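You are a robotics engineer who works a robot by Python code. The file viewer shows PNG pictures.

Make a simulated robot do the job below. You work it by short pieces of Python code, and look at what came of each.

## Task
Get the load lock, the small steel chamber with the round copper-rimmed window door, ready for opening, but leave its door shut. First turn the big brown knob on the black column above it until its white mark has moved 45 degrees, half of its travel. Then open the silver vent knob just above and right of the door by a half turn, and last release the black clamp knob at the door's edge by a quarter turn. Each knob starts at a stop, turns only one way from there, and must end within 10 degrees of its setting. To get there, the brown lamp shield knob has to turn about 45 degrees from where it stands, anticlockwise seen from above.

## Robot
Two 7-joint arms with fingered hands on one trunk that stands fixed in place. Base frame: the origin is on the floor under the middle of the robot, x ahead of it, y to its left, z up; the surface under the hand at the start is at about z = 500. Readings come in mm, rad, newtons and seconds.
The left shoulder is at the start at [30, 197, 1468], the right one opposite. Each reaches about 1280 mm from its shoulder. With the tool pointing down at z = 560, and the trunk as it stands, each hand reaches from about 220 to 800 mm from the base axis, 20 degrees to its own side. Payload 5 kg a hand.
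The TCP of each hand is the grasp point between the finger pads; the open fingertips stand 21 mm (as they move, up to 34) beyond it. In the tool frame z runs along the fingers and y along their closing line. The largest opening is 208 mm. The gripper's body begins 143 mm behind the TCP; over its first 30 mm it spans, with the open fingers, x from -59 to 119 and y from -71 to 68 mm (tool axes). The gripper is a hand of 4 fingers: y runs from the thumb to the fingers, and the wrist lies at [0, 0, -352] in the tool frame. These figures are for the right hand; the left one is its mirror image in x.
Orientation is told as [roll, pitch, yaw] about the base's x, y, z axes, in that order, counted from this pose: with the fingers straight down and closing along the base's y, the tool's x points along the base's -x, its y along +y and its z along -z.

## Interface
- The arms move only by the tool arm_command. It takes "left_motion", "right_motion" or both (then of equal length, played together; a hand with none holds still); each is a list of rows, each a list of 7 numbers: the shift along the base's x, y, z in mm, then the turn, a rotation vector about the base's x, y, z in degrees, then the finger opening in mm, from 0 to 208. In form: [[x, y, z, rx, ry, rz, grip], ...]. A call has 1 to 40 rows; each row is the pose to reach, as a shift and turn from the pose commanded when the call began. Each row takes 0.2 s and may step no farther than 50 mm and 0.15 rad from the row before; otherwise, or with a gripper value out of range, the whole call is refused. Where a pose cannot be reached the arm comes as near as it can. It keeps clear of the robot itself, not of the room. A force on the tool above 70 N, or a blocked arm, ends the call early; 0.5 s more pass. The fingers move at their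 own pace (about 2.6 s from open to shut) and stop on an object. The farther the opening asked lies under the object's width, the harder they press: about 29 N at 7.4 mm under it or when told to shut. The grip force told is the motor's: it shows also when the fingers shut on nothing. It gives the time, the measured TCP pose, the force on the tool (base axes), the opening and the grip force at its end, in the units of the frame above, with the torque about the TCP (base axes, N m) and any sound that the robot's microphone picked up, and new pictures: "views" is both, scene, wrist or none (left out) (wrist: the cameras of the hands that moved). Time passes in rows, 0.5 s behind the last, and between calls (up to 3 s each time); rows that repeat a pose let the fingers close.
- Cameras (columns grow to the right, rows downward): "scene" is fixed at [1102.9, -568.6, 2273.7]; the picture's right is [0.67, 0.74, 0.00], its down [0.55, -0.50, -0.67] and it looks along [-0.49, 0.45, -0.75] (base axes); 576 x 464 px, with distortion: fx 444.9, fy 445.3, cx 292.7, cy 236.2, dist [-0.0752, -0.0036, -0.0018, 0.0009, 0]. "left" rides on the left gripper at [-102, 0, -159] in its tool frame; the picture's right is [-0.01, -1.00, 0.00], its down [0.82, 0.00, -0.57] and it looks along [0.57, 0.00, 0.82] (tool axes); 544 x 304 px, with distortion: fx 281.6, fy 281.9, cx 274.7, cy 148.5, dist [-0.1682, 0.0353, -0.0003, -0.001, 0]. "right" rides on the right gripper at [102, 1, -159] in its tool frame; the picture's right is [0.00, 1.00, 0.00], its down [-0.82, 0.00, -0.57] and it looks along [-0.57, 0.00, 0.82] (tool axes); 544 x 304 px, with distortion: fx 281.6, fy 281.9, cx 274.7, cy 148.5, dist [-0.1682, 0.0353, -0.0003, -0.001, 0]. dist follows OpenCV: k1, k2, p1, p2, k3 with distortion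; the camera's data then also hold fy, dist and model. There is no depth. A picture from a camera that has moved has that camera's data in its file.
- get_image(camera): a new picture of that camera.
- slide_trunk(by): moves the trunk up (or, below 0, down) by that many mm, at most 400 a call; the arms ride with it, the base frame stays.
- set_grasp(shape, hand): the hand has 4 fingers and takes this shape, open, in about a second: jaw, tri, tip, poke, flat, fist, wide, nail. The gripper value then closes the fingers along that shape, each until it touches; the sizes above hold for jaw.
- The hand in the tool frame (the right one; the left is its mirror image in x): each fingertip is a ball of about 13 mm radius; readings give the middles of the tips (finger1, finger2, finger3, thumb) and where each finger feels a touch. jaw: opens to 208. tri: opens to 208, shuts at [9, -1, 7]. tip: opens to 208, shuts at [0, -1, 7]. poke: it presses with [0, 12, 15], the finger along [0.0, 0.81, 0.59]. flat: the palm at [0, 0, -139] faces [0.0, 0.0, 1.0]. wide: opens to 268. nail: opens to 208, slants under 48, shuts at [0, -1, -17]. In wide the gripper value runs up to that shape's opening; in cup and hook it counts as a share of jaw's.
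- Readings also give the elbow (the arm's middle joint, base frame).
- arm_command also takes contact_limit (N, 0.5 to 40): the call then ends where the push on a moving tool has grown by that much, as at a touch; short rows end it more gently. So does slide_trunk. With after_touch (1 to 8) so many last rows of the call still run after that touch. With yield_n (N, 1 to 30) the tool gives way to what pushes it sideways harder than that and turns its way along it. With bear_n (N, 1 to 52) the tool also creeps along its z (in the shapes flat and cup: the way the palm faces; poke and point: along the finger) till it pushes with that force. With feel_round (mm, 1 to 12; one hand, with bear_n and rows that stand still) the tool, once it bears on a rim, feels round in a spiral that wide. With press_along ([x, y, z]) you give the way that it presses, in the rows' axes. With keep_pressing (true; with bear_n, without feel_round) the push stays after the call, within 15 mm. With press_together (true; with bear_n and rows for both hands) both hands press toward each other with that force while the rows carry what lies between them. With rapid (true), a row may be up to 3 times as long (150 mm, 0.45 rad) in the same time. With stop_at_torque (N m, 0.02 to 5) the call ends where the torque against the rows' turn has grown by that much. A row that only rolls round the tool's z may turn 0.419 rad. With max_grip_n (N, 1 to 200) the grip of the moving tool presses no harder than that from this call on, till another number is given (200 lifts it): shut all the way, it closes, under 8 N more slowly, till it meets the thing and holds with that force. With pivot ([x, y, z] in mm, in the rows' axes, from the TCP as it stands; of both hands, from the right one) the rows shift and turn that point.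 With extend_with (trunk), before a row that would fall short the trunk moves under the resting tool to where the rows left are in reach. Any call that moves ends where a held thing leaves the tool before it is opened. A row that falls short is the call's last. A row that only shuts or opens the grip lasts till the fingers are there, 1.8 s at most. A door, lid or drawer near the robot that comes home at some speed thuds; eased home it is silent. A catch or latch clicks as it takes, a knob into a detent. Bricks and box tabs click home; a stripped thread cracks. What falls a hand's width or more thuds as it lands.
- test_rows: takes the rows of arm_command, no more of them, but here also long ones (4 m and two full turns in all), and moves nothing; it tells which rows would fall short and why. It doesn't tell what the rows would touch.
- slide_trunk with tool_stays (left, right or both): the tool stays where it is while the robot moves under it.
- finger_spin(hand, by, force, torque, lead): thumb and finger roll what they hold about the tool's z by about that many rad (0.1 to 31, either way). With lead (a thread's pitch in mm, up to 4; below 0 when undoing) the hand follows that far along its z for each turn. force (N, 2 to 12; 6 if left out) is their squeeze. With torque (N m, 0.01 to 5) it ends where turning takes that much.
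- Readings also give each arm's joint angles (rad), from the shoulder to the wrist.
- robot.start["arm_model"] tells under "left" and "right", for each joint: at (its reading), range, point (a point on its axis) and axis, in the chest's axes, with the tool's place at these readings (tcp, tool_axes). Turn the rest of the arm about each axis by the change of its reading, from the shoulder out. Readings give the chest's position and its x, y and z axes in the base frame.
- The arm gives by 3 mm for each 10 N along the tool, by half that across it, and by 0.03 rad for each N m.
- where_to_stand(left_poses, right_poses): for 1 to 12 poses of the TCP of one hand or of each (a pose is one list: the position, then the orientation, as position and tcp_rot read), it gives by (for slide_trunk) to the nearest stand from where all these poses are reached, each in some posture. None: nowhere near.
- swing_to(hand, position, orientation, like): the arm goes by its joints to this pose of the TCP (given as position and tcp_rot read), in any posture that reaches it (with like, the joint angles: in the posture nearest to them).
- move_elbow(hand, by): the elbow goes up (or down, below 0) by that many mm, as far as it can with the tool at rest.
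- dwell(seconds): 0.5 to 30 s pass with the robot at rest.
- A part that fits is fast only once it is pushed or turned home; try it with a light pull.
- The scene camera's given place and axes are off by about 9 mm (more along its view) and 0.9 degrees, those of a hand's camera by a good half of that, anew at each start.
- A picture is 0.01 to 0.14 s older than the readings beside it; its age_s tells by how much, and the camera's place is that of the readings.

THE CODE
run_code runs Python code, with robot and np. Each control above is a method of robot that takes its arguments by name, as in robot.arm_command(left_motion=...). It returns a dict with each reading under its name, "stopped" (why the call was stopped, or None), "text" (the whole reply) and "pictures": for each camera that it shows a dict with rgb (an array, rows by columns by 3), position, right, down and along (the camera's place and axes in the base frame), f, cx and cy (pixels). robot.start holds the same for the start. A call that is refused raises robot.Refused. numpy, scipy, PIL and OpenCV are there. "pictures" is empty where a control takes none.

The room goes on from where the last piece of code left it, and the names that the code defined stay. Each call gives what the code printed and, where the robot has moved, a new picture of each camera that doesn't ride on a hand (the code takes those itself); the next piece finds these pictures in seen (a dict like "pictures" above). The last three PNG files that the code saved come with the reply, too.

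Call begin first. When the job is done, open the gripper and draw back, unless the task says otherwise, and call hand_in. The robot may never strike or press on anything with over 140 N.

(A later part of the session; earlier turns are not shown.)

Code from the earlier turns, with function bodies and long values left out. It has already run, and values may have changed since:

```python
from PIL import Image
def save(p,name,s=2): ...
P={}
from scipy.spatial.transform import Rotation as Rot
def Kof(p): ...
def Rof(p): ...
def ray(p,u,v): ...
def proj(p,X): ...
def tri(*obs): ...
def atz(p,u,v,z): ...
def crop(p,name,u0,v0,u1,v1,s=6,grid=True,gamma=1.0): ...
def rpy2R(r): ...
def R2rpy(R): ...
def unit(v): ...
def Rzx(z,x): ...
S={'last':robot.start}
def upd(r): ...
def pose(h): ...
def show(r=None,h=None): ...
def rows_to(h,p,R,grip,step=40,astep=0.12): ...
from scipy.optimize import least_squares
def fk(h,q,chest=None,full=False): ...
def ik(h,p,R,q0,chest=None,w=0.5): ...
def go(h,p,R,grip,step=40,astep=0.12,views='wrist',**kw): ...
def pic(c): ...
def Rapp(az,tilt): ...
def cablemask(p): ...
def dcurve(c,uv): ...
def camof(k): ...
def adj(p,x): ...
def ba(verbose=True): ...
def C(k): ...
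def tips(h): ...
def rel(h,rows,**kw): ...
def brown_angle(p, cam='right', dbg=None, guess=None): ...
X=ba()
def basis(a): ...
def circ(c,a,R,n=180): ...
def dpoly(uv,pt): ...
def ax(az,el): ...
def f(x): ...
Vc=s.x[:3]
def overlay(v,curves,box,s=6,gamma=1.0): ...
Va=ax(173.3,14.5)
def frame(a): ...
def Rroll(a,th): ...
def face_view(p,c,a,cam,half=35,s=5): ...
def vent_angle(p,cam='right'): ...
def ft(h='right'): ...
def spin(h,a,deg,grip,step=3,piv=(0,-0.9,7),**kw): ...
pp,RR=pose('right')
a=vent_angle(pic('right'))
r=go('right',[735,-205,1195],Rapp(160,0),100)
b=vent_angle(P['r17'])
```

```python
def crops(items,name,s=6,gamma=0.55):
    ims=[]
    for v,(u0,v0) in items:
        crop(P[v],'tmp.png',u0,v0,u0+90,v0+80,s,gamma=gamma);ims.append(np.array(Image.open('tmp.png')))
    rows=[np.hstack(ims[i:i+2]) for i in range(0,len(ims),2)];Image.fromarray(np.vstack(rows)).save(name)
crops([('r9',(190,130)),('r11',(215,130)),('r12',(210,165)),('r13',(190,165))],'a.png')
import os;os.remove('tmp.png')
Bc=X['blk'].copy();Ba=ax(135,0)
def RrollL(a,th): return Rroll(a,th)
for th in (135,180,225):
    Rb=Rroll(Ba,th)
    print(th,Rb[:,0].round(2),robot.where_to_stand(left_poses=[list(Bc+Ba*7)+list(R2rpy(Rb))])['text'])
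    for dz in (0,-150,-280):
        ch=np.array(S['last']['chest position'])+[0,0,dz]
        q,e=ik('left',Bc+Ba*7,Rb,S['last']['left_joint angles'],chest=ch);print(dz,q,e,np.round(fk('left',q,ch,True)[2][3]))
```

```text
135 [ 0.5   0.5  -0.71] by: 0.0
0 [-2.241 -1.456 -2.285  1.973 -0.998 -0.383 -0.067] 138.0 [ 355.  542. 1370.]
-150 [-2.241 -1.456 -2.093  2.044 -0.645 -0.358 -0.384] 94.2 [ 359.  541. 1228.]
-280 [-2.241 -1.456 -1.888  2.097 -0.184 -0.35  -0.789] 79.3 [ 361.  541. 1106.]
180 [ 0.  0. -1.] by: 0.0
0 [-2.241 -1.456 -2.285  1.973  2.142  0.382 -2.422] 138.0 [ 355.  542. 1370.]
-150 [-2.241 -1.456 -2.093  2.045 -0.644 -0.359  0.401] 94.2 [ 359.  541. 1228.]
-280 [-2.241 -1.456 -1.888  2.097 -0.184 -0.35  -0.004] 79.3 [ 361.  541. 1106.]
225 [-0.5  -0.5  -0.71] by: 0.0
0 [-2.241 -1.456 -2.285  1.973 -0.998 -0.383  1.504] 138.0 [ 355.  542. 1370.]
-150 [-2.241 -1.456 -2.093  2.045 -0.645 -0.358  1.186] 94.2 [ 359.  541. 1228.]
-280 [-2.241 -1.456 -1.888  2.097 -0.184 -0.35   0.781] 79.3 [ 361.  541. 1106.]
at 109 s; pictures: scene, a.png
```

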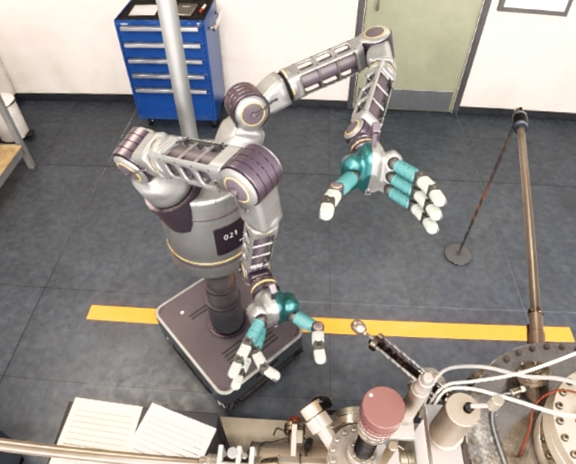

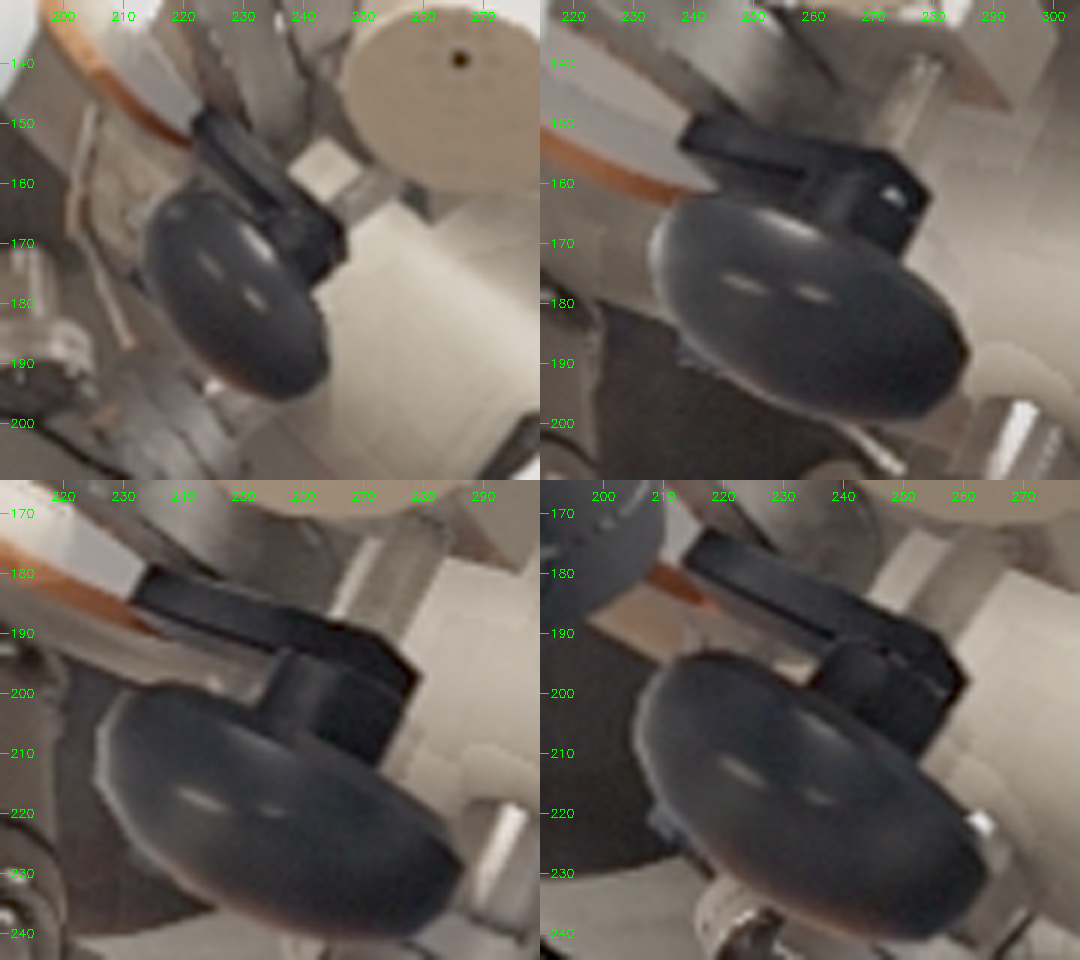

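```python
sil={'r9':[(213.3,171),(220.5,161.5),(236,196.3),(244.3,188),(225,191.5),(216.5,181.5),(242,179)],
'r11':[(232.7,172),(240,162.3),(274,199.8),(285.8,188.5),(280,177.5),(250,193),(237,184),(262,197.8)],
'r12':[(225.3,209),(235,198.5),(286.3,229.5),(273,241.3),(280,218),(240,231.5),(229,220.5),(256,238.5)],
'r13':[(205.2,206),(218,192.7),(263.8,230),(252,241.3),(222,232),(210,220),(237,239),(258,217)],
'r10':[(209.5,167),(256.7,177),(237,193.3),(218,185.5),(251,162),(252,188),(213,154)],
'r8':[(182,271),(190,283.5),(190,257),(184,262),(184.5,280)]}
def ell_sil(cam,c,a,R,H,n=90):
    a,u,w=basis(a);M=np.array([u*R,w*R,a*H]).T;o=np.linalg.solve(M,cam-c);d=np.linalg.norm(o)
    return c+circ(o/d**2,o/d,np.sqrt(1-1/d**2),n)@M.T
def f(x):
    res=[]
    for v,pts in sil.items():
        q=C(v);uv=proj(q,ell_sil(q['position'],x[:3],ax(x[3],x[4]),x[5],x[6]));res+=[dpoly(uv,np.array(pt)) for pt in pts]
    return res
s=least_squares(f,[825,-198,1093,135,0,28,14],loss='soft_l1',f_scale=.5);print(s.x.round(2),np.round(s.fun,1))
Bc=s.x[:3].copy()
fw,rt,up=frame(Ba)
for nm,o in {'tip back top':[('r9',224.3,147.3),('r11',241.3,148.3),('r12',235.8,178.3),('r13',217.7,172.5)],'tip front top':[('r9',221.3,150),('r11',237.5,153.3),('r12',231.3,184),('r13',213,178.3)]}.items():
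    T,e=tri(*[(C(v),u,w) for v,u,w in o]);print(nm,T,e,'right,up,front',np.round([(T-Bc)@rt,(T-Bc)@up,(T-Bc)@Ba],1))
rng=np.random.default_rng(0)
for h,ths in (('right',(-45,0,45)),('left',(135,180,225))):
  for dz in (0,-150,-280):
    ch=np.array(S['last']['chest position'])+[0,0,dz]
    q0=S['last']['right_joint angles'] if h=='right' else [0.2,1.0,0.2,1.9,-0.3,-1.2,1.6]
    for th in ths:
        q,e=ik(h,Bc+Ba*7,Rroll(Ba,th),q0,chest=ch);print(h,dz,th,q,e,np.round(fk(h,q,ch,True)[2][3]))
```

```text
[ 8.24800e+02 -1.97250e+02  1.09301e+03  1.36170e+02 -1.60000e-01
  2.91200e+01  1.49600e+01] [0.6 0.4 0.4 0.3 0.2 0.2 0.4 1.  0.3 0.7 1.4 0.3 0.8 0.2 0.7 0.8 1.1 0.6
 0.2 1.2 0.8 0.8 0.3 0.6 1.2 0.8 0.1 0.6 0.4 0.2 0.1 0.2 0.4 0.1 1.2 0.1
 0.1 0.1 0.2 0.6 0.8 0.2 0.2]
tip back top [ 880.2 -186.  1094.3] [0.9, 1.0, 0.8, 0.2] right,up,front [-47.1   1.3 -31.2]
tip front top [ 870.9 -182.8 1099.4] [0.4, 0.8, 1.1, 0.2] right,up,front [-42.8   6.4 -22.4]
right 0 -45 [-0.109  1.485  0.1    1.601  0.841 -1.854  1.995] 0.0 [ 510. -141. 1486.]
right 0 0 [-0.222  1.481 -0.028  1.602  0.968 -1.759  1.287] 0.0 [ 501.  -96. 1504.]
right 0 45 [-0.306  1.487 -0.123  1.602  1.056 -1.682  0.55 ] 0.0 [ 492.  -62. 1513.]
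right -150 -45 [-0.184  1.202  0.12   1.814  0.931 -1.833  1.931] 0.0 [ 486. -155. 1473.]
right -150 0 [-0.301  1.196 -0.016  1.814  1.029 -1.736  1.213] 0.0 [ 473. -112. 1492.]
right -150 45 [-0.39   1.202 -0.12   1.814  1.098 -1.658  0.471] 0.0 [ 462.  -79. 1501.]
right -280 -45 [-0.26   0.965  0.123  1.912  1.008 -1.768  1.817] 0.0 [ 435. -169. 1450.]
right -280 0 [-0.367  0.96  -0.007  1.913  1.075 -1.686  1.08 ] 0.0 [ 422. -135. 1464.]
right -280 45 [-0.453  0.964 -0.112  1.913  1.126 -1.619  0.329] 0.0 [ 410. -108. 1472.]
left 0 135 [-0.182  1.416 -0.193  1.704 -0.633 -1.416  0.703] 0.0 [ 506.  137. 1524.]
left 0 180 [-0.007  1.399  0.002  1.704 -0.753 -1.296  1.341] 0.0 [ 511.  210. 1505.]
left 0 225 [ 0.146  1.412  0.172  1.704 -0.845 -1.179  2.006] 0.0 [ 508.  270. 1477.]
left -150 135 [-0.218  1.117 -0.13   1.916 -0.628 -1.301  0.696] 0.0 [ 472.  173. 1510.]
left -150 180 [-0.028  1.113  0.088  1.916 -0.695 -1.188  1.328] 0.0 [ 481.  244. 1485.]
left -150 225 [ 0.157  1.146  0.301  1.916 -0.746 -1.066  1.961] 0.0 [ 482.  309. 1447.]
left -280 135 [-0.231  0.865 -0.053  2.016 -0.616 -1.129  0.719] 0.0 [ 415.  213. 1478.]
left -280 180 [-0.041  0.874  0.173  2.016 -0.636 -1.038  1.362] 0.0 [ 426.  272. 1453.]
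left -280 225 [ 0.166  0.924  0.423  2.016 -0.64  -0.929  1.972] 0.0 [ 436.  335. 1411.]
at 109 s; pictures: none, as the robot has not moved
```

```python
pl,Rl=pose('left')
t=robot.test_rows(left_motion=rows_to('left',[690,190,1640],Rl,208))['text'];print(t)
if t.startswith('every'): r=go('left',[690,190,1640],Rl,208,views='none')
Ba=ax(135.7,0)
R1=Rroll(ax(148,8),0);p=Bc+Ba*70+[0,0,25]
t=robot.test_rows(right_motion=rows_to('right',p,R1,86,step=20))['text'];print(p,t)
if t.startswith('every'):
    r=go('right',p,R1,86,step=20,astep=0.06,contact_limit=8)
    P['r18']=pic('right');save(P['r18'],'r.png');crop(P['r18'],'a.png',200,50,350,170,7,gamma=.6)
```

```text
every row is in reach
left fingertips at the last pose, as now bent (base frame): [[768.0, 274.0, 1676.0], [773.0, 270.0, 1639.0], [777.0, 267.0, 1603.0], [612.0, 96.0, 1639.0]]
t 110.2 stopped None
left pos [688.4, 190.6, 1638.2] rot [3.112, -1.42, 2.433] F [-0.7, -0.1, 0.5] M [-0.04, -0.04, 0.04] w 207.8 gf 0.0 q [-1.569, -1.175, -1.295, 2.26, -0.634, 0.04, 0.843] elbow [70.5, 671.7, 1503.5]
[ 774.70473184 -148.36578281 1118.01300558] every row is in reach
right fingertips at the last pose, as now bent (base frame): [[675.0, -281.0, 1158.0], [746.0, -206.0, 1118.0], [665.0, -274.0, 1085.0], [812.0, -96.0, 1119.0]]
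t 114.7 stopped None
right pos [769.3, -148.9, 1120.3] rot [0.005, 1.432, 2.588] F [-0.1, 0.2, -0.2] M [-0.01, 0.0, -0.04] w 86.2 gf 0.1 q [-0.311, 1.299, -0.052, 1.979, 0.874, -1.672, 1.415] elbow [481.9, -95.3, 1594.2]
at 115 s; pictures: scene, r.png, a.png
```

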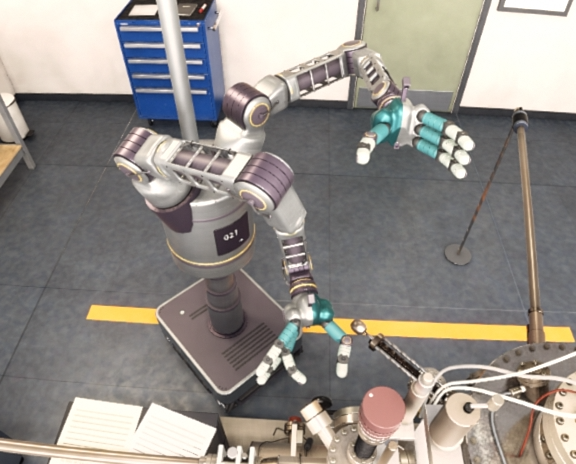

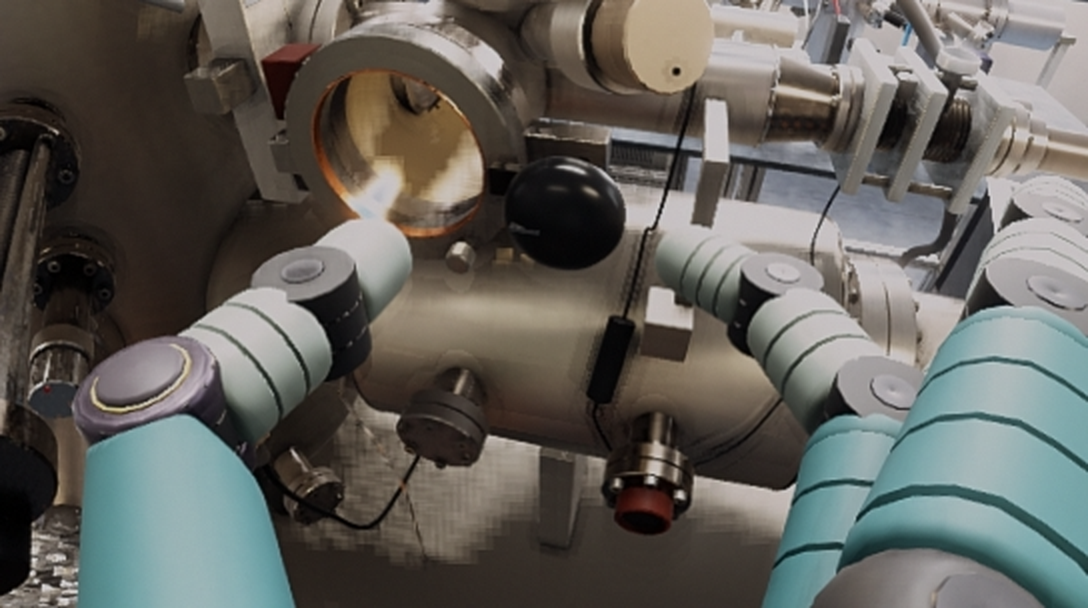

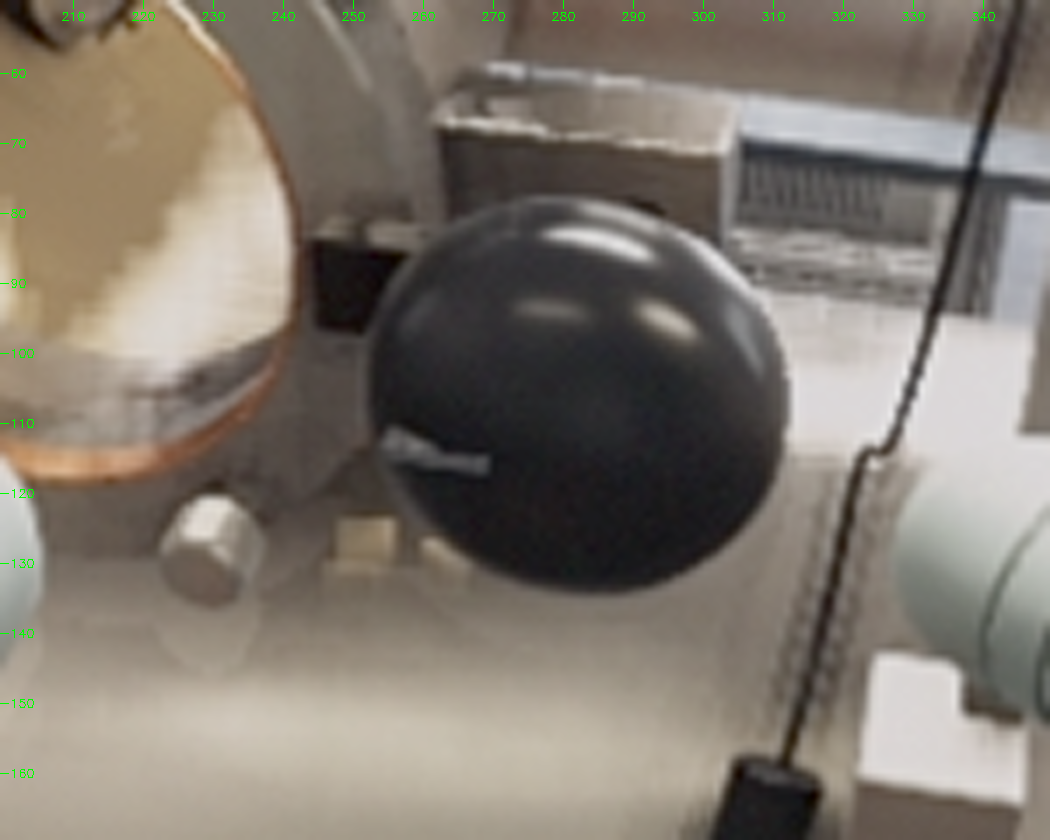

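```python
fw,rt,up=frame(Ba)
def loc(T): return np.round([(T-Bc)@rt,(T-Bc)@up,(T-Bc)@Ba],1)
T,e=tri((C('r18'),228.7,131),(C('r10'),199.2,182.3),(C('l1'),277.7,168.7));print('pin end',T,e,loc(T))
T,e=tri((C('r18'),269,116),(C('r10'),217.8,177));print('mark inner',T,e,loc(T))
T,e=tri((C('r18'),255,113),(C('r10'),211.5,174.5));print('mark outer',T,e,loc(T))
print('wob',loc(X['wob']),'vent',loc(Vc),'brk',loc(X['brkL']))
q=C('r18');im=overlay('r18',[ell_sil(q['position'],Bc,Ba,29.1,15)],(200,50,350,170),6,.6);Image.fromarray(im).save('a.png')
```

```text
pin end [ 872.9 -160.9 1046.2] [1.7, 1.0, 1.4] [-59.6 -46.8  -9. ]
mark inner [ 815.8 -179.4 1095.5] [1.3, 1.3] [-6.5  2.5 18.9]
mark outer [ 831.8 -174.4 1089.3] [0.0, 0.0] [-21.2  -3.7  11. ]
wob [-111.5    3.9  237.8] vent [ 37.8  73.9 -38.2] brk [ 64.2   5.4 -63.3]
at 115 s; pictures: a.png
```

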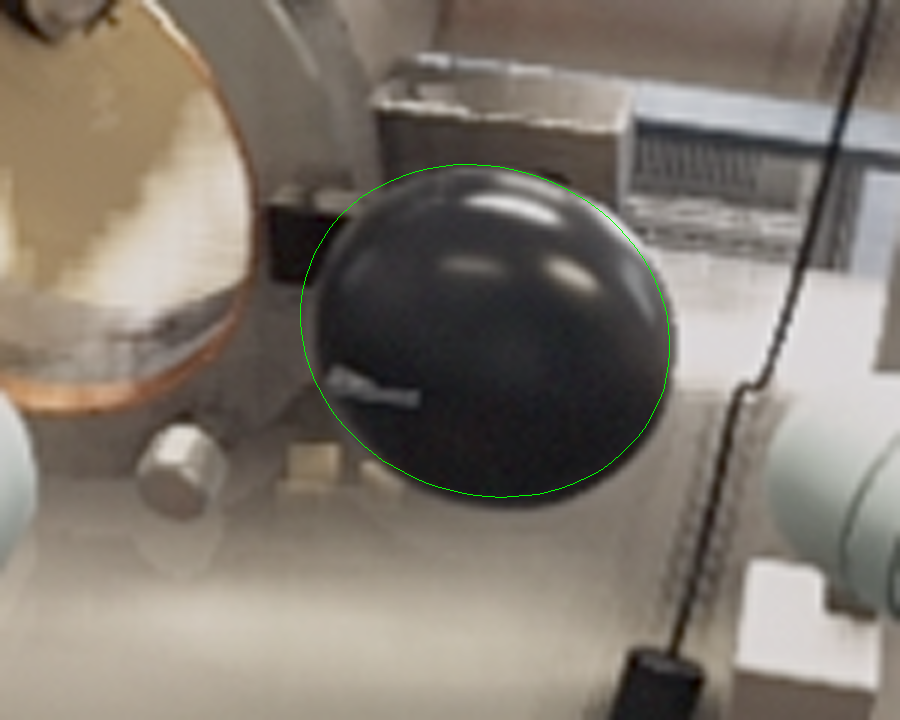

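```python
sil['r18']=[(252,103),(312.3,107),(279,77.7),(285,134.3),(260,85),(303,85.5),(305,125),(262,126)]
s=least_squares(f,[825,-198,1093,135,0,28,14],loss='soft_l1',f_scale=.5);print(s.x.round(2))
Bc=s.x[:3].copy()
T,e=tri((C('r18'),322,255),(C('r9'),256.5,266),(C('l1'),324,225));print('redcap',T,e,loc(T))
T,e=tri((C('r18'),343,166),(C('r10'),303,225.3));print('block corner',T,e,loc(T))
R1=Rroll(ax(143,3),-55);p=Bc+Ba*38
t=robot.test_rows(right_motion=rows_to('right',p,R1,82,step=10,astep=0.08))['text'];print(p,t)
if t.startswith('every'):
    r=go('right',p,R1,82,step=10,astep=0.08,contact_limit=6)
    P['r19']=pic('right');save(P['r19'],'r.png')
    q=C('r19');Image.fromarray(overlay('r19',[ell_sil(q['position'],Bc,Ba,*s.x[5:7])],(200,50,350,170),6,.6)).save('a.png')
```

```text
[ 824.05 -197.46 1093.17  137.76    1.41   29.09   14.38]
redcap [ 759.1 -230.   868.1] [2.0, 2.1, 1.7] [  68.7 -225.1   23.8]
block corner [ 806.8 -285.6  981.1] [1.5, 1.5] [  75.1 -112.1  -49.2]
[ 796.85362477 -170.91863016 1093.17306419] every row is in reach
right fingertips at the last pose, as now bent (base frame): [[705.0, -255.0, 979.0], [786.0, -199.0, 1046.0], [741.0, -205.0, 937.0], [828.0, -149.0, 1140.0]]
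t 117.9 stopped None
right pos [800.6, -170.1, 1092.1] rot [-1.513, 0.608, 0.959] F [0.9, -0.5, -0.1] M [0.02, 0.0, -0.05] w 81.6 gf 0.0 q [-0.155, 1.426, 0.045, 1.778, 0.796, -1.81, 2.269] elbow [501.3, -135.2, 1522.6]
at 118 s; pictures: scene, r.png, a.png
```

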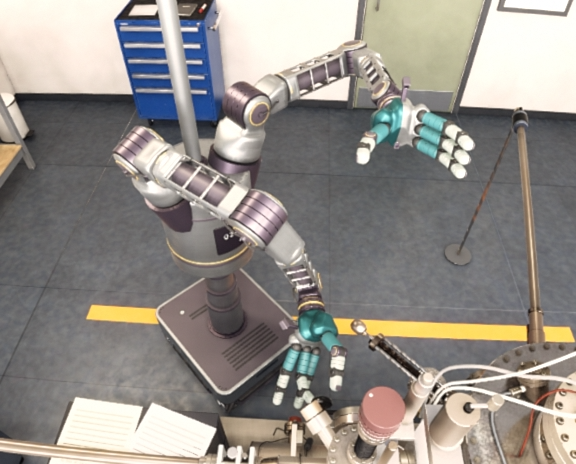

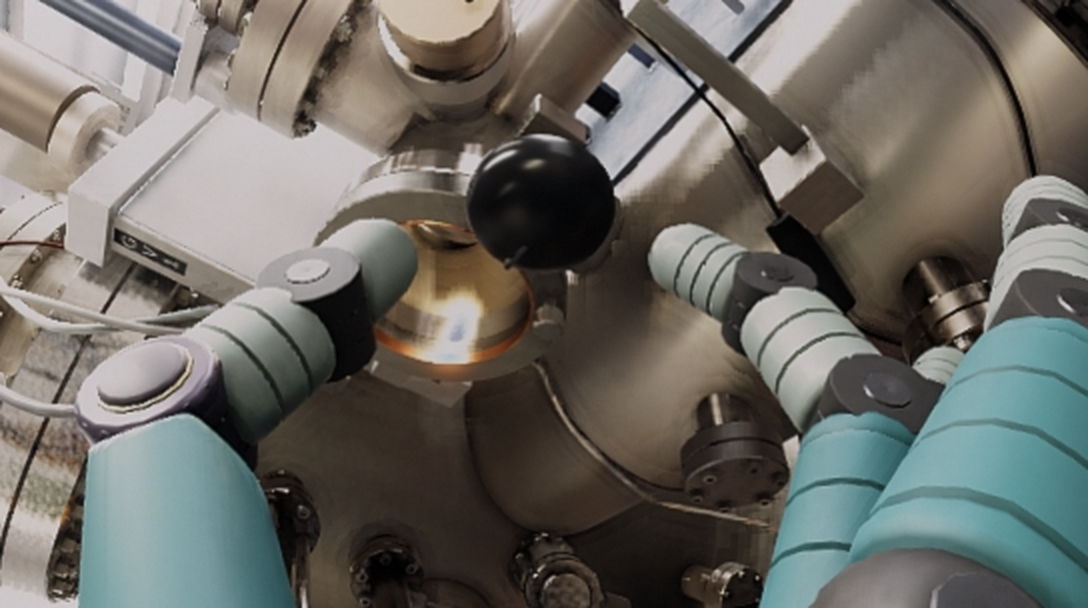

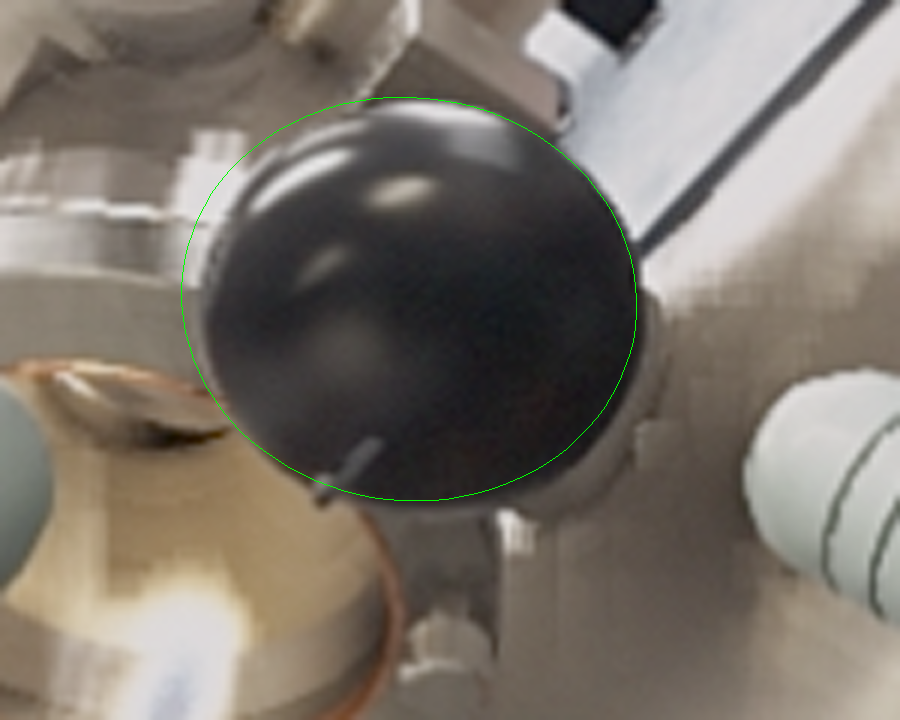

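```python
Rb=Rroll(Ba,-55);Gb=Bc+Ba*6.5+Rb[:,1]*1.0
t=robot.test_rows(right_motion=rows_to('right',Gb,Rb,82,step=6,astep=0.03))['text'];print(Gb,t)
if t.startswith('every'):
    r=go('right',Gb,Rb,82,step=6,astep=0.03,contact_limit=5)
    print(R2rpy(Rb),np.degrees(Rot.from_matrix(pose('right')[1]@Rb.T).as_rotvec()))
    P['r20']=pic('right');save(P['r20'],'r.png')
    q=C('r20');pp,RR=pose('right');c0=pp+RR@np.array([0,-0.9,7])
    print('centre in tool',RR.T@(Bc-pp),proj(q,c0))
    Image.fromarray(overlay('r20',[ell_sil(q['position'],c0,Ba,*s.x[5:7])],(190,70,350,190),6,.6)).save('a.png')
```

```text
[ 818.99735134 -193.32921614 1092.35391215] every row is in reach
right fingertips at the last pose, as now bent (base frame): [[718.0, -268.0, 979.0], [804.0, -222.0, 1048.0], [764.0, -226.0, 939.0], [845.0, -174.0, 1138.0]]
t 119.5 stopped None
right pos [818.7, -195.1, 1091.6] rot [-1.571, 0.612, 0.796] F [0.2, 0.5, 0.4] M [-0.04, -0.01, -0.01] w 81.6 gf 0.0 q [-0.187, 1.468, 0.007, 1.628, 0.922, -1.792, 2.236] elbow [502.8, -115.0, 1502.5]
[-1.57079633  0.61086524  0.79761547] [-0.0531747   0.03861315 -0.08586066]
centre in tool [-0.78027525 -2.4684456   5.47325597] [[267.33379247 130.34571222]]
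at 120 s; pictures: scene, r.png, a.png
```

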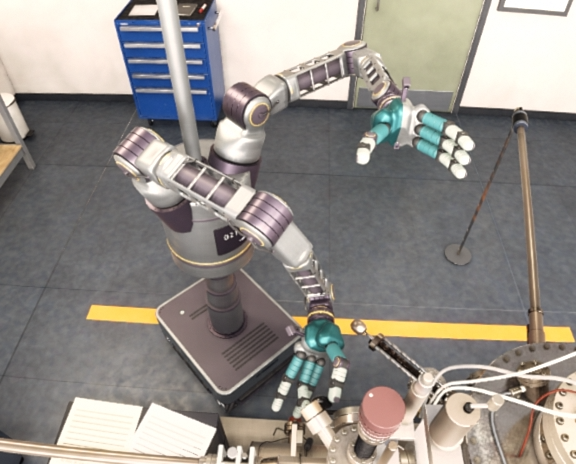

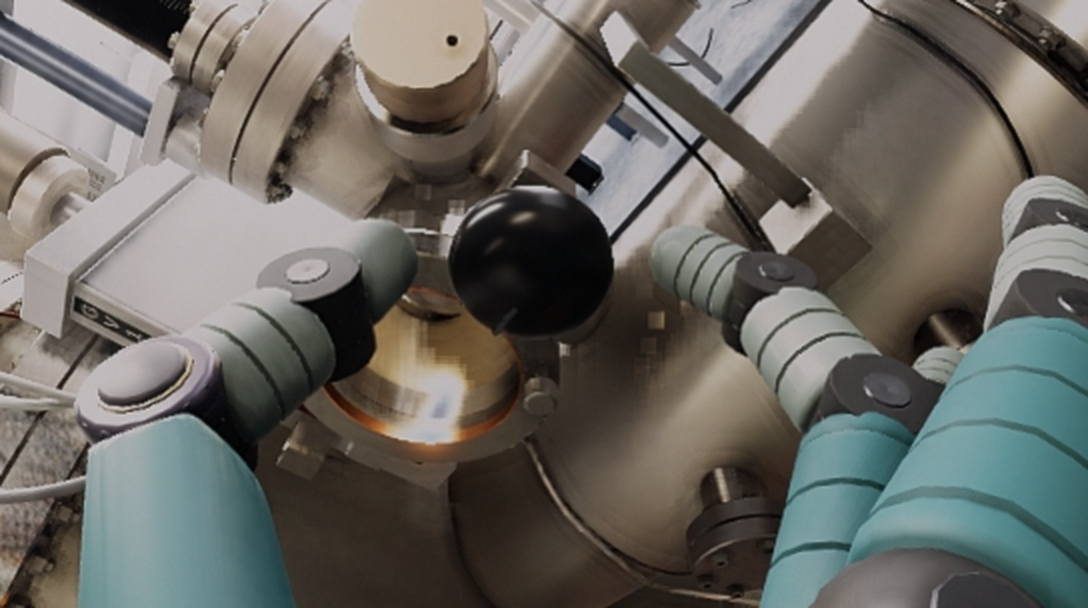

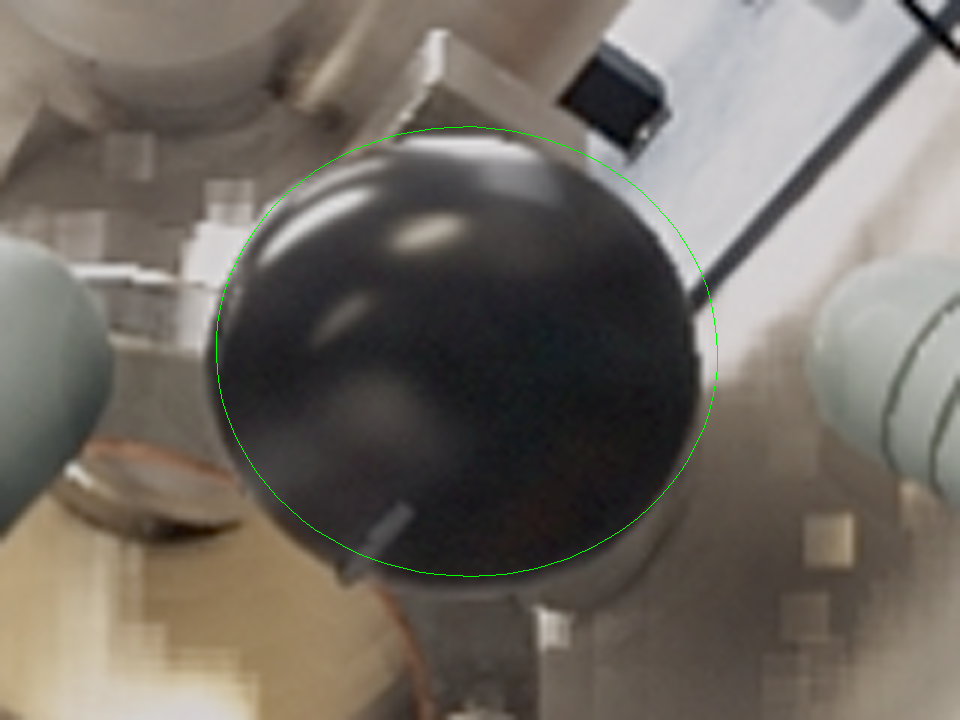

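```python
pp,RR=pose('right');d=RR@np.array([-0.8,-0.8,-0.8])
r=rel('right',[list(d)+[0,0,0,68]]*3);ft()
r=rel('right',[[0,0,0,0,0,0,46]]*5,max_grip_n=15);ft()
P['r21']=pic('right')
Rstart=pose('right')[1]
r=spin('right',Ba,10,46,step=1.25,stop_at_torque=0.3,piv=(0,-0.8,7))
P['r22']=pic('right');save(P['r22'],'r.png')
Image.fromarray(np.hstack([overlay(k,[],(210,80,320,190),5,.55) for k in ['r21','r22']])).save('a.png')
print(r['text'][-400:])
```

```text
t 120.6 stopped None
right pos [819.8, -191.8, 1092.5] rot [-1.57, 0.611, 0.799] F [0.5, -0.6, 0.5] M [-0.04, -0.03, 0.02] w 68.1 gf 0.1 q [-0.188, 1.468, 0.009, 1.628, 0.92, -1.792, 2.236] elbow [501.3, -111.4, 1505.2]
  Ftool [-0.3 -0.1  0.1] Mtool [ 0.05  0.01 -0.01] touch None
t 122.8 stopped None
right pos [819.0, -193.0, 1092.6] rot [-1.566, 0.613, 0.799] F [-0.3, -2.4, 0.3] M [0.03, 0.07, -0.05] w 50.1 gf 14.8 q [-0.188, 1.466, 0.009, 1.628, 0.922, -1.791, 2.234] elbow [503.4, -116.3, 1501.7]
  Ftool [0.5 0.4 0.5] Mtool [-0.09  0.   -0.03] touch [None, [-2.3, 27.2, 8.6], None, [1.5, -26.6, 5.3]]
t 124.9 stopped None
right pos [819.1, -192.8, 1092.5] rot [-1.569, 0.78, 0.794] F [-0.2, -3.5, 1.7] M [0.05, 0.0, 0.0] w 49.4 gf 14.9 q [-0.211, 1.47, -0.016, 1.623, 0.949, -1.773, 2.08] elbow [497.4, -106.0, 1506.1]
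  Ftool [3.2 0.9 2.2] Mtool [-0.02 -0.02  0.04] touch [None, [-2.9, 25.5, 7.7], None, [0.8, -27.4, 5.0]]
0.1, 5.6]]
right_touch: [-, [-2.9, 25.5, 7.7], -, [0.8, -27.4, 5.0]]
right_joint angles: [-0.211, 1.47, -0.016, 1.623, 0.949, -1.773, 2.08]
right_elbow: [497.4, -106.0, 1506.1]
right joints allow a turn about the tool's z of: [1.222, -5.236]
trunk travel left (down, up): [-319.0, 171.0]
chest position: [5.1, 1.9, 1465.1]
chest axes: [[1.0, 0.0, -0.0035], [0.0, 1.0, -0.0017], [0.0035, 0.0017, 1.0]]
at 125 s; pictures: scene, r.png, a.png
```

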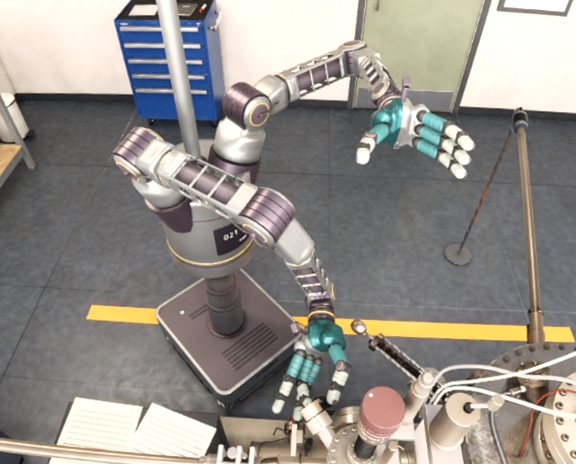

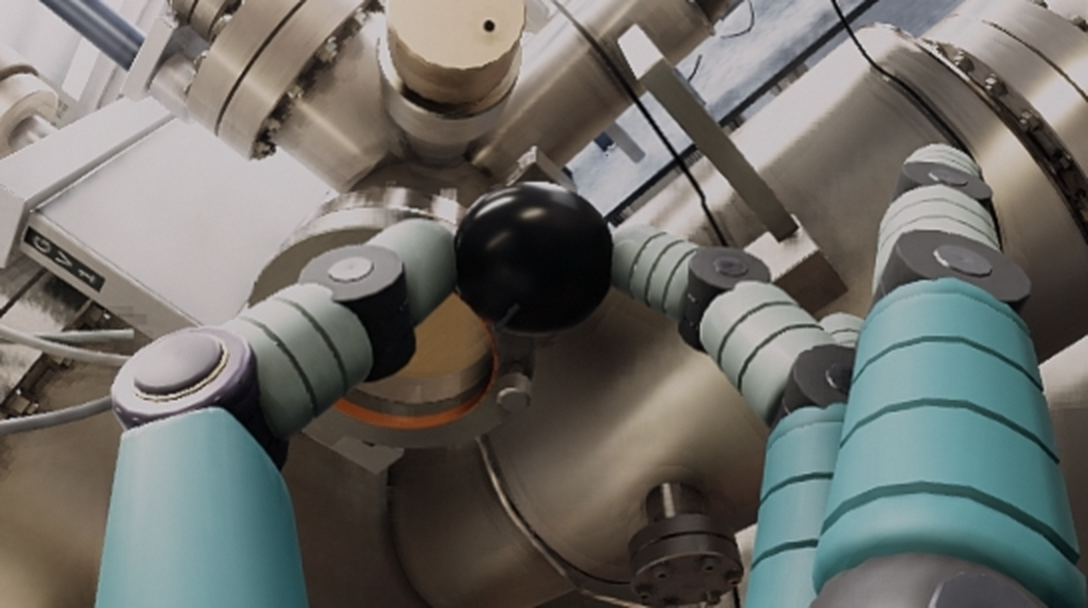

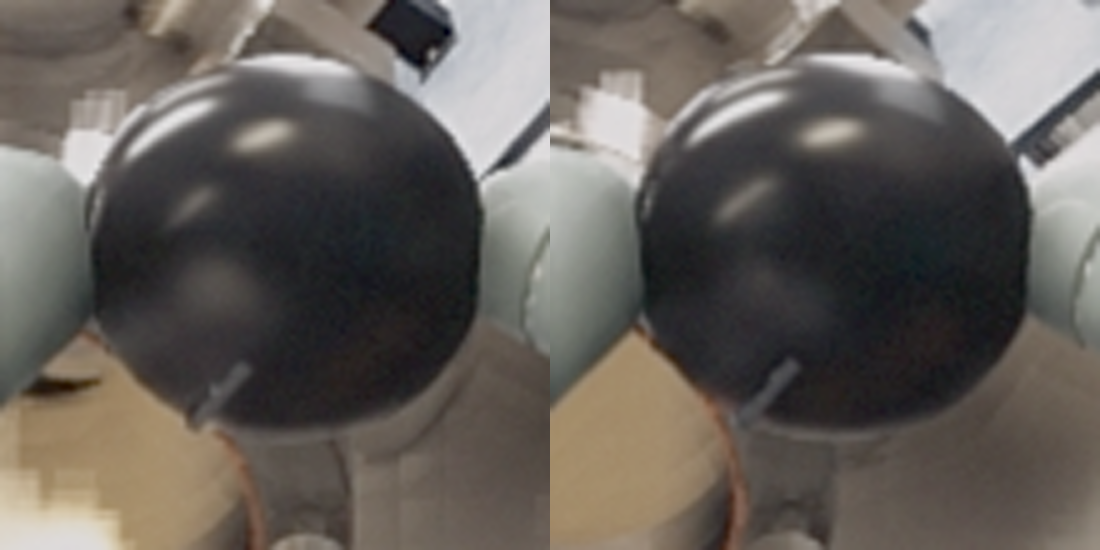

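```python
def turned(): 
    return round(float(np.degrees(Rot.from_matrix(pose('right')[1]@Rstart.T).as_rotvec()@Ba)),1)
r=spin('right',Ba,20,46,step=2,stop_at_torque=0.35,piv=(0,-0.8,7));print(turned())
if not r['stopped'] and np.linalg.norm(r['right_mean force'])<10:
    r=spin('right',Ba,20,46,step=2,stop_at_torque=0.35,piv=(0,-0.8,7));print(turned())
P['r23']=pic('right');save(P['r23'],'r.png')
Image.fromarray(np.hstack([overlay(k,[],(210,80,320,190),5,.55) for k in ['r21','r23']])).save('a.png')
```

```text
t 127.4 stopped None
right pos [819.3, -192.5, 1092.8] rot [-1.576, 1.133, 0.788] F [-0.1, -1.8, 1.7] M [0.04, -0.04, -0.01] w 49.5 gf 14.6 q [-0.264, 1.487, -0.079, 1.609, 1.005, -1.726, 1.761] elbow [493.6, -83.7, 1515.4]
  Ftool [2.  0.8 1.9] Mtool [-0.01  0.    0.06] touch [None, [-1.8, 26.6, 7.7], None, [1.1, -26.5, 5.4]]
29.8
t 130.1 stopped None
right pos [819.0, -192.7, 1092.8] rot [-1.592, 1.481, 0.777] F [2.3, -0.3, 3.7] M [0.01, -0.05, -0.04] w 49.5 gf 14.5 q [-0.305, 1.489, -0.127, 1.614, 1.045, -1.686, 1.442] elbow [491.4, -68.8, 1516.8]
  Ftool [ 2.3 -3.3  2.5] Mtool [-0.04  0.03  0.04] touch [None, [-1.8, 25.5, 7.7], None, [2.0, -27.9, 4.6]]
49.7
at 130 s; pictures: scene, r.png, a.png
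```

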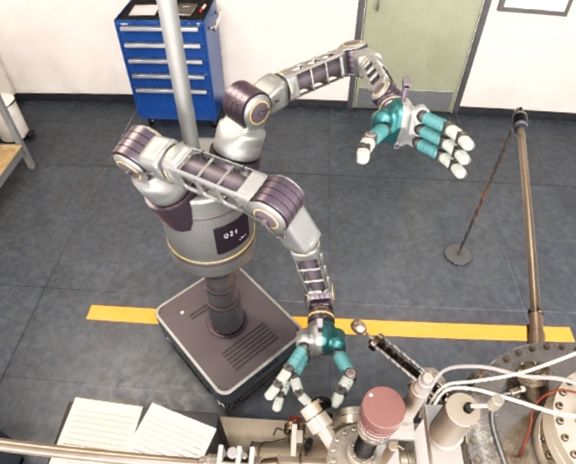

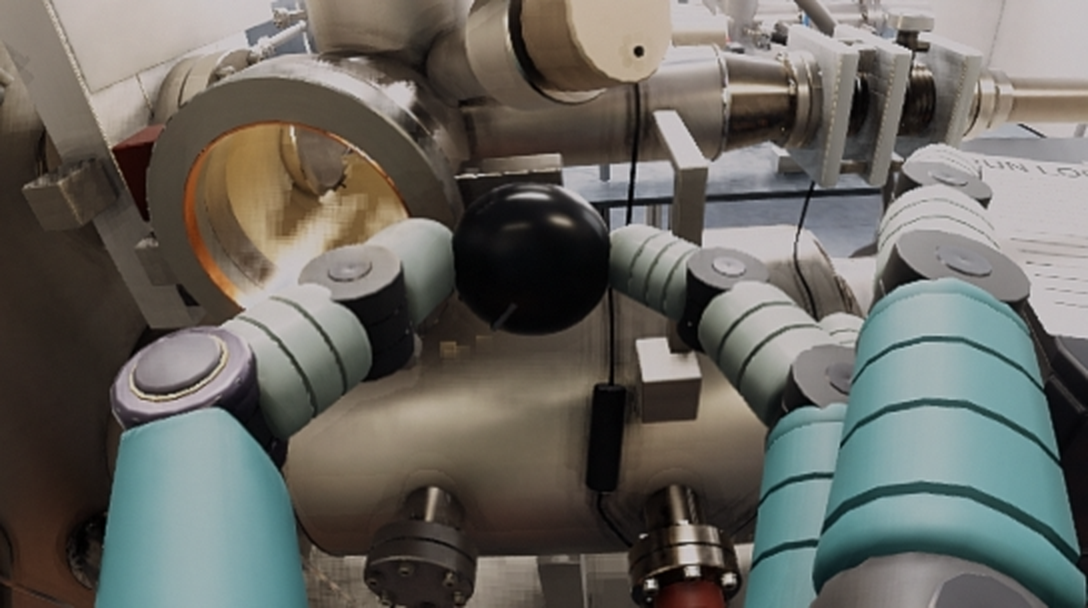

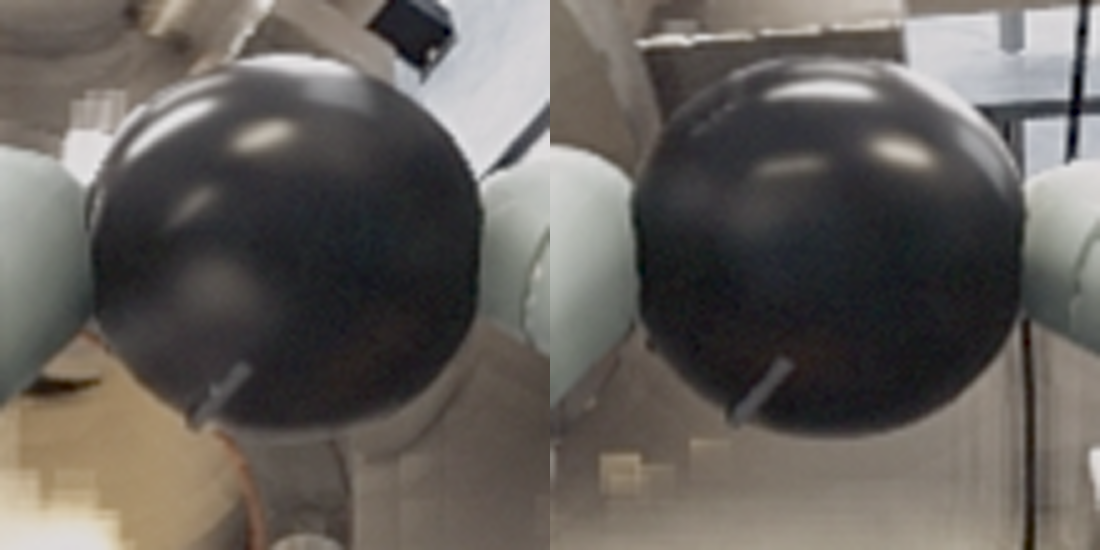

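```python
r=spin('right',Ba,30,46,step=2,stop_at_torque=0.35,piv=(0,-0.8,7));print(turned())
if not r['stopped'] and np.linalg.norm(r['right_mean force'])<10:
    r=spin('right',Ba,90.3-turned(),46,step=1.2,stop_at_torque=0.2,piv=(0,-0.8,7));print(turned())
P['r24']=pic('right');save(P['r24'],'r.png')
Image.fromarray(np.hstack([overlay(k,[],(210,80,320,190),5,.55) for k in ['r21','r24']])).save('a.png')
```

```text
t 133.6 stopped None
right pos [819.9, -191.6, 1092.4] rot [1.57, 1.136, -2.34] F [5.6, 0.1, 0.9] M [0.04, -0.03, 0.04] w 49.5 gf 14.6 q [-0.367, 1.496, -0.195, 1.62, 1.103, -1.628, 0.948] elbow [479.6, -40.7, 1523.4]
  Ftool [ 1.8 -2.3  3.3] Mtool [0.04 0.01 0.05] touch [None, [-1.5, 25.2, 8.2], None, [1.9, -28.4, 5.9]]
79.8
t 135.9 stopped None
right pos [820.0, -191.4, 1092.5] rot [1.575, 0.955, -2.338] F [3.7, -1.2, 0.4] M [0.04, -0.05, 0.01] w 49.6 gf 14.0 q [-0.386, 1.501, -0.216, 1.616, 1.122, -1.609, 0.775] elbow [479.4, -33.4, 1526.2]
  Ftool [ 1.6 -1.6  2.9] Mtool [0.   0.01 0.06] touch [None, [-0.6, 25.1, 8.8], None, [1.7, -27.9, 5.0]]
90.2
at 136 s; pictures: scene, r.png, a.png
```

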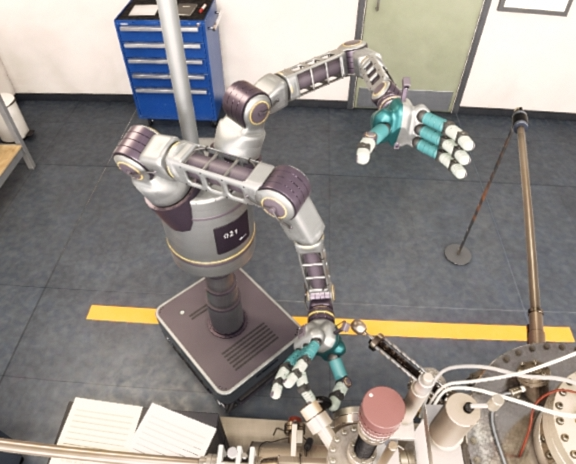

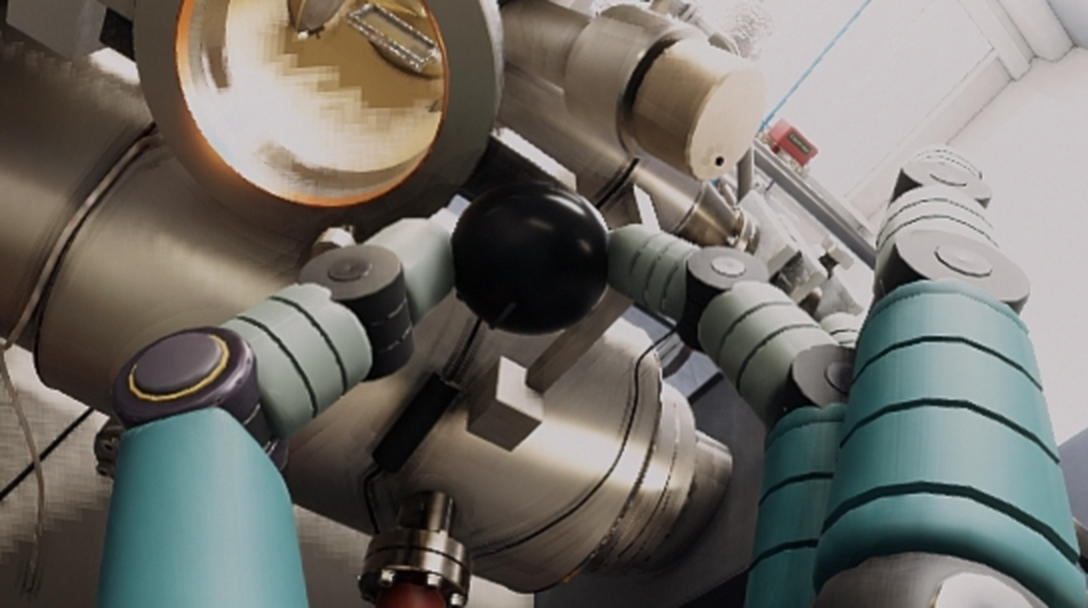

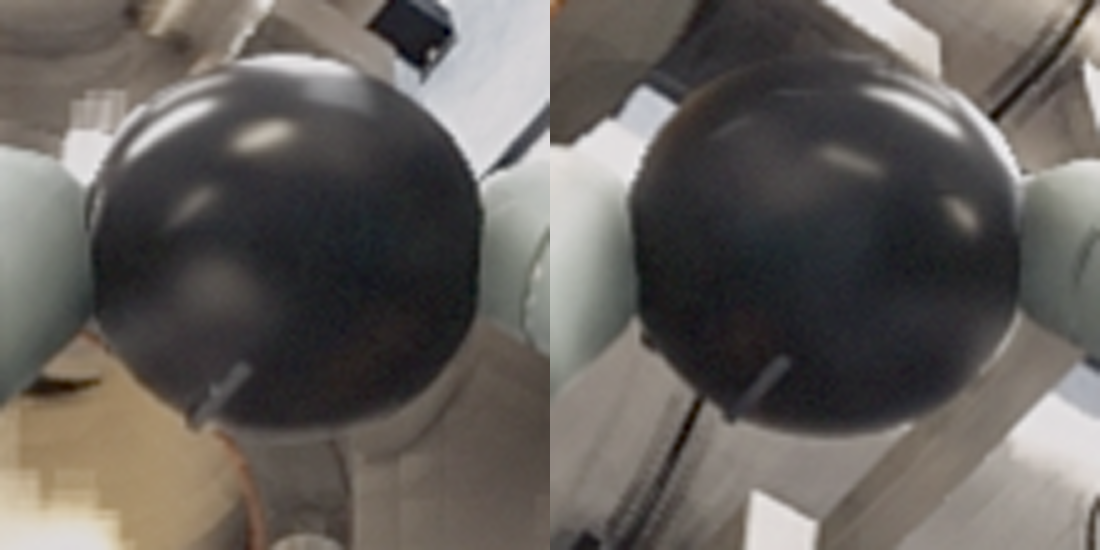

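```python
r=rel('right',[[0,0,0,0,0,0,68]]*3);ft()
r=rel('right',[list(Ba*k)+[0,0,0,68] for k in [3,8,14,20]],contact_limit=6);ft()
r=go('right',Bc+Ba*42,Rroll(ax(143,3),20),68,step=8,astep=0.05,contact_limit=6,views='none');ft()
r=go('right',Bc+Ba*70+[-5,0,27],Rroll(ax(148,8),0),86,step=12,astep=0.06,contact_limit=6,views='none');ft()
P['r25']=pic('right');save(P['r25'],'r.png')
Image.fromarray(np.hstack([overlay(k,[],(130,0,360,170),3,.6) for k in ['r18','r25']])).save('a.png')
```

```text
t 137.8 stopped None
right pos [819.0, -191.1, 1093.2] rot [1.575, 0.955, -2.34] F [0.7, 0.4, -0.5] M [0.01, 0.0, 0.0] w 67.4 gf 0.1 q [-0.386, 1.501, -0.216, 1.618, 1.124, -1.611, 0.777] elbow [479.6, -32.3, 1524.5]
  Ftool [ 0.6 -0.4  0.5] Mtool [ 0.   -0.01  0.01] touch None
t 139.2 stopped None
right pos [805.7, -178.1, 1094.4] rot [1.572, 0.956, -2.341] F [-0.1, -0.6, 0.2] M [0.0, 0.0, -0.01] w 67.4 gf 0.1 q [-0.403, 1.504, -0.199, 1.637, 1.141, -1.634, 0.787] elbow [475.1, -22.1, 1526.5]
  Ftool [-0.1  0.5  0.3] Mtool [-0.01 -0.01 -0.  ] touch None
t 140.9 stopped None
right pos [792.7, -168.3, 1092.8] rot [1.414, 1.212, -2.369] F [0.6, 0.5, -0.1] M [0.06, -0.05, 0.05] w 67.1 gf 0.1 q [-0.386, 1.445, -0.178, 1.789, 1.007, -1.627, 1.11] elbow [477.3, -40.6, 1547.7]
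  Ftool [ 0.2 -0.7  0.2] Mtool [0.05 0.02 0.08] touch None
t 143.1 stopped None
right pos [768.7, -147.8, 1121.9] rot [0.0, 1.427, 2.586] F [0.2, -0.5, 0.8] M [0.03, 0.04, 0.03] w 84.9 gf 0.0 q [-0.354, 1.312, -0.098, 1.976, 0.902, -1.634, 1.452] elbow [473.5, -73.7, 1603.1]
  Ftool [0.9 0.3 0.3] Mtool [ 0.03 -0.05  0.  ] touch None
at 143 s; pictures: scene, r.png, a.png
```

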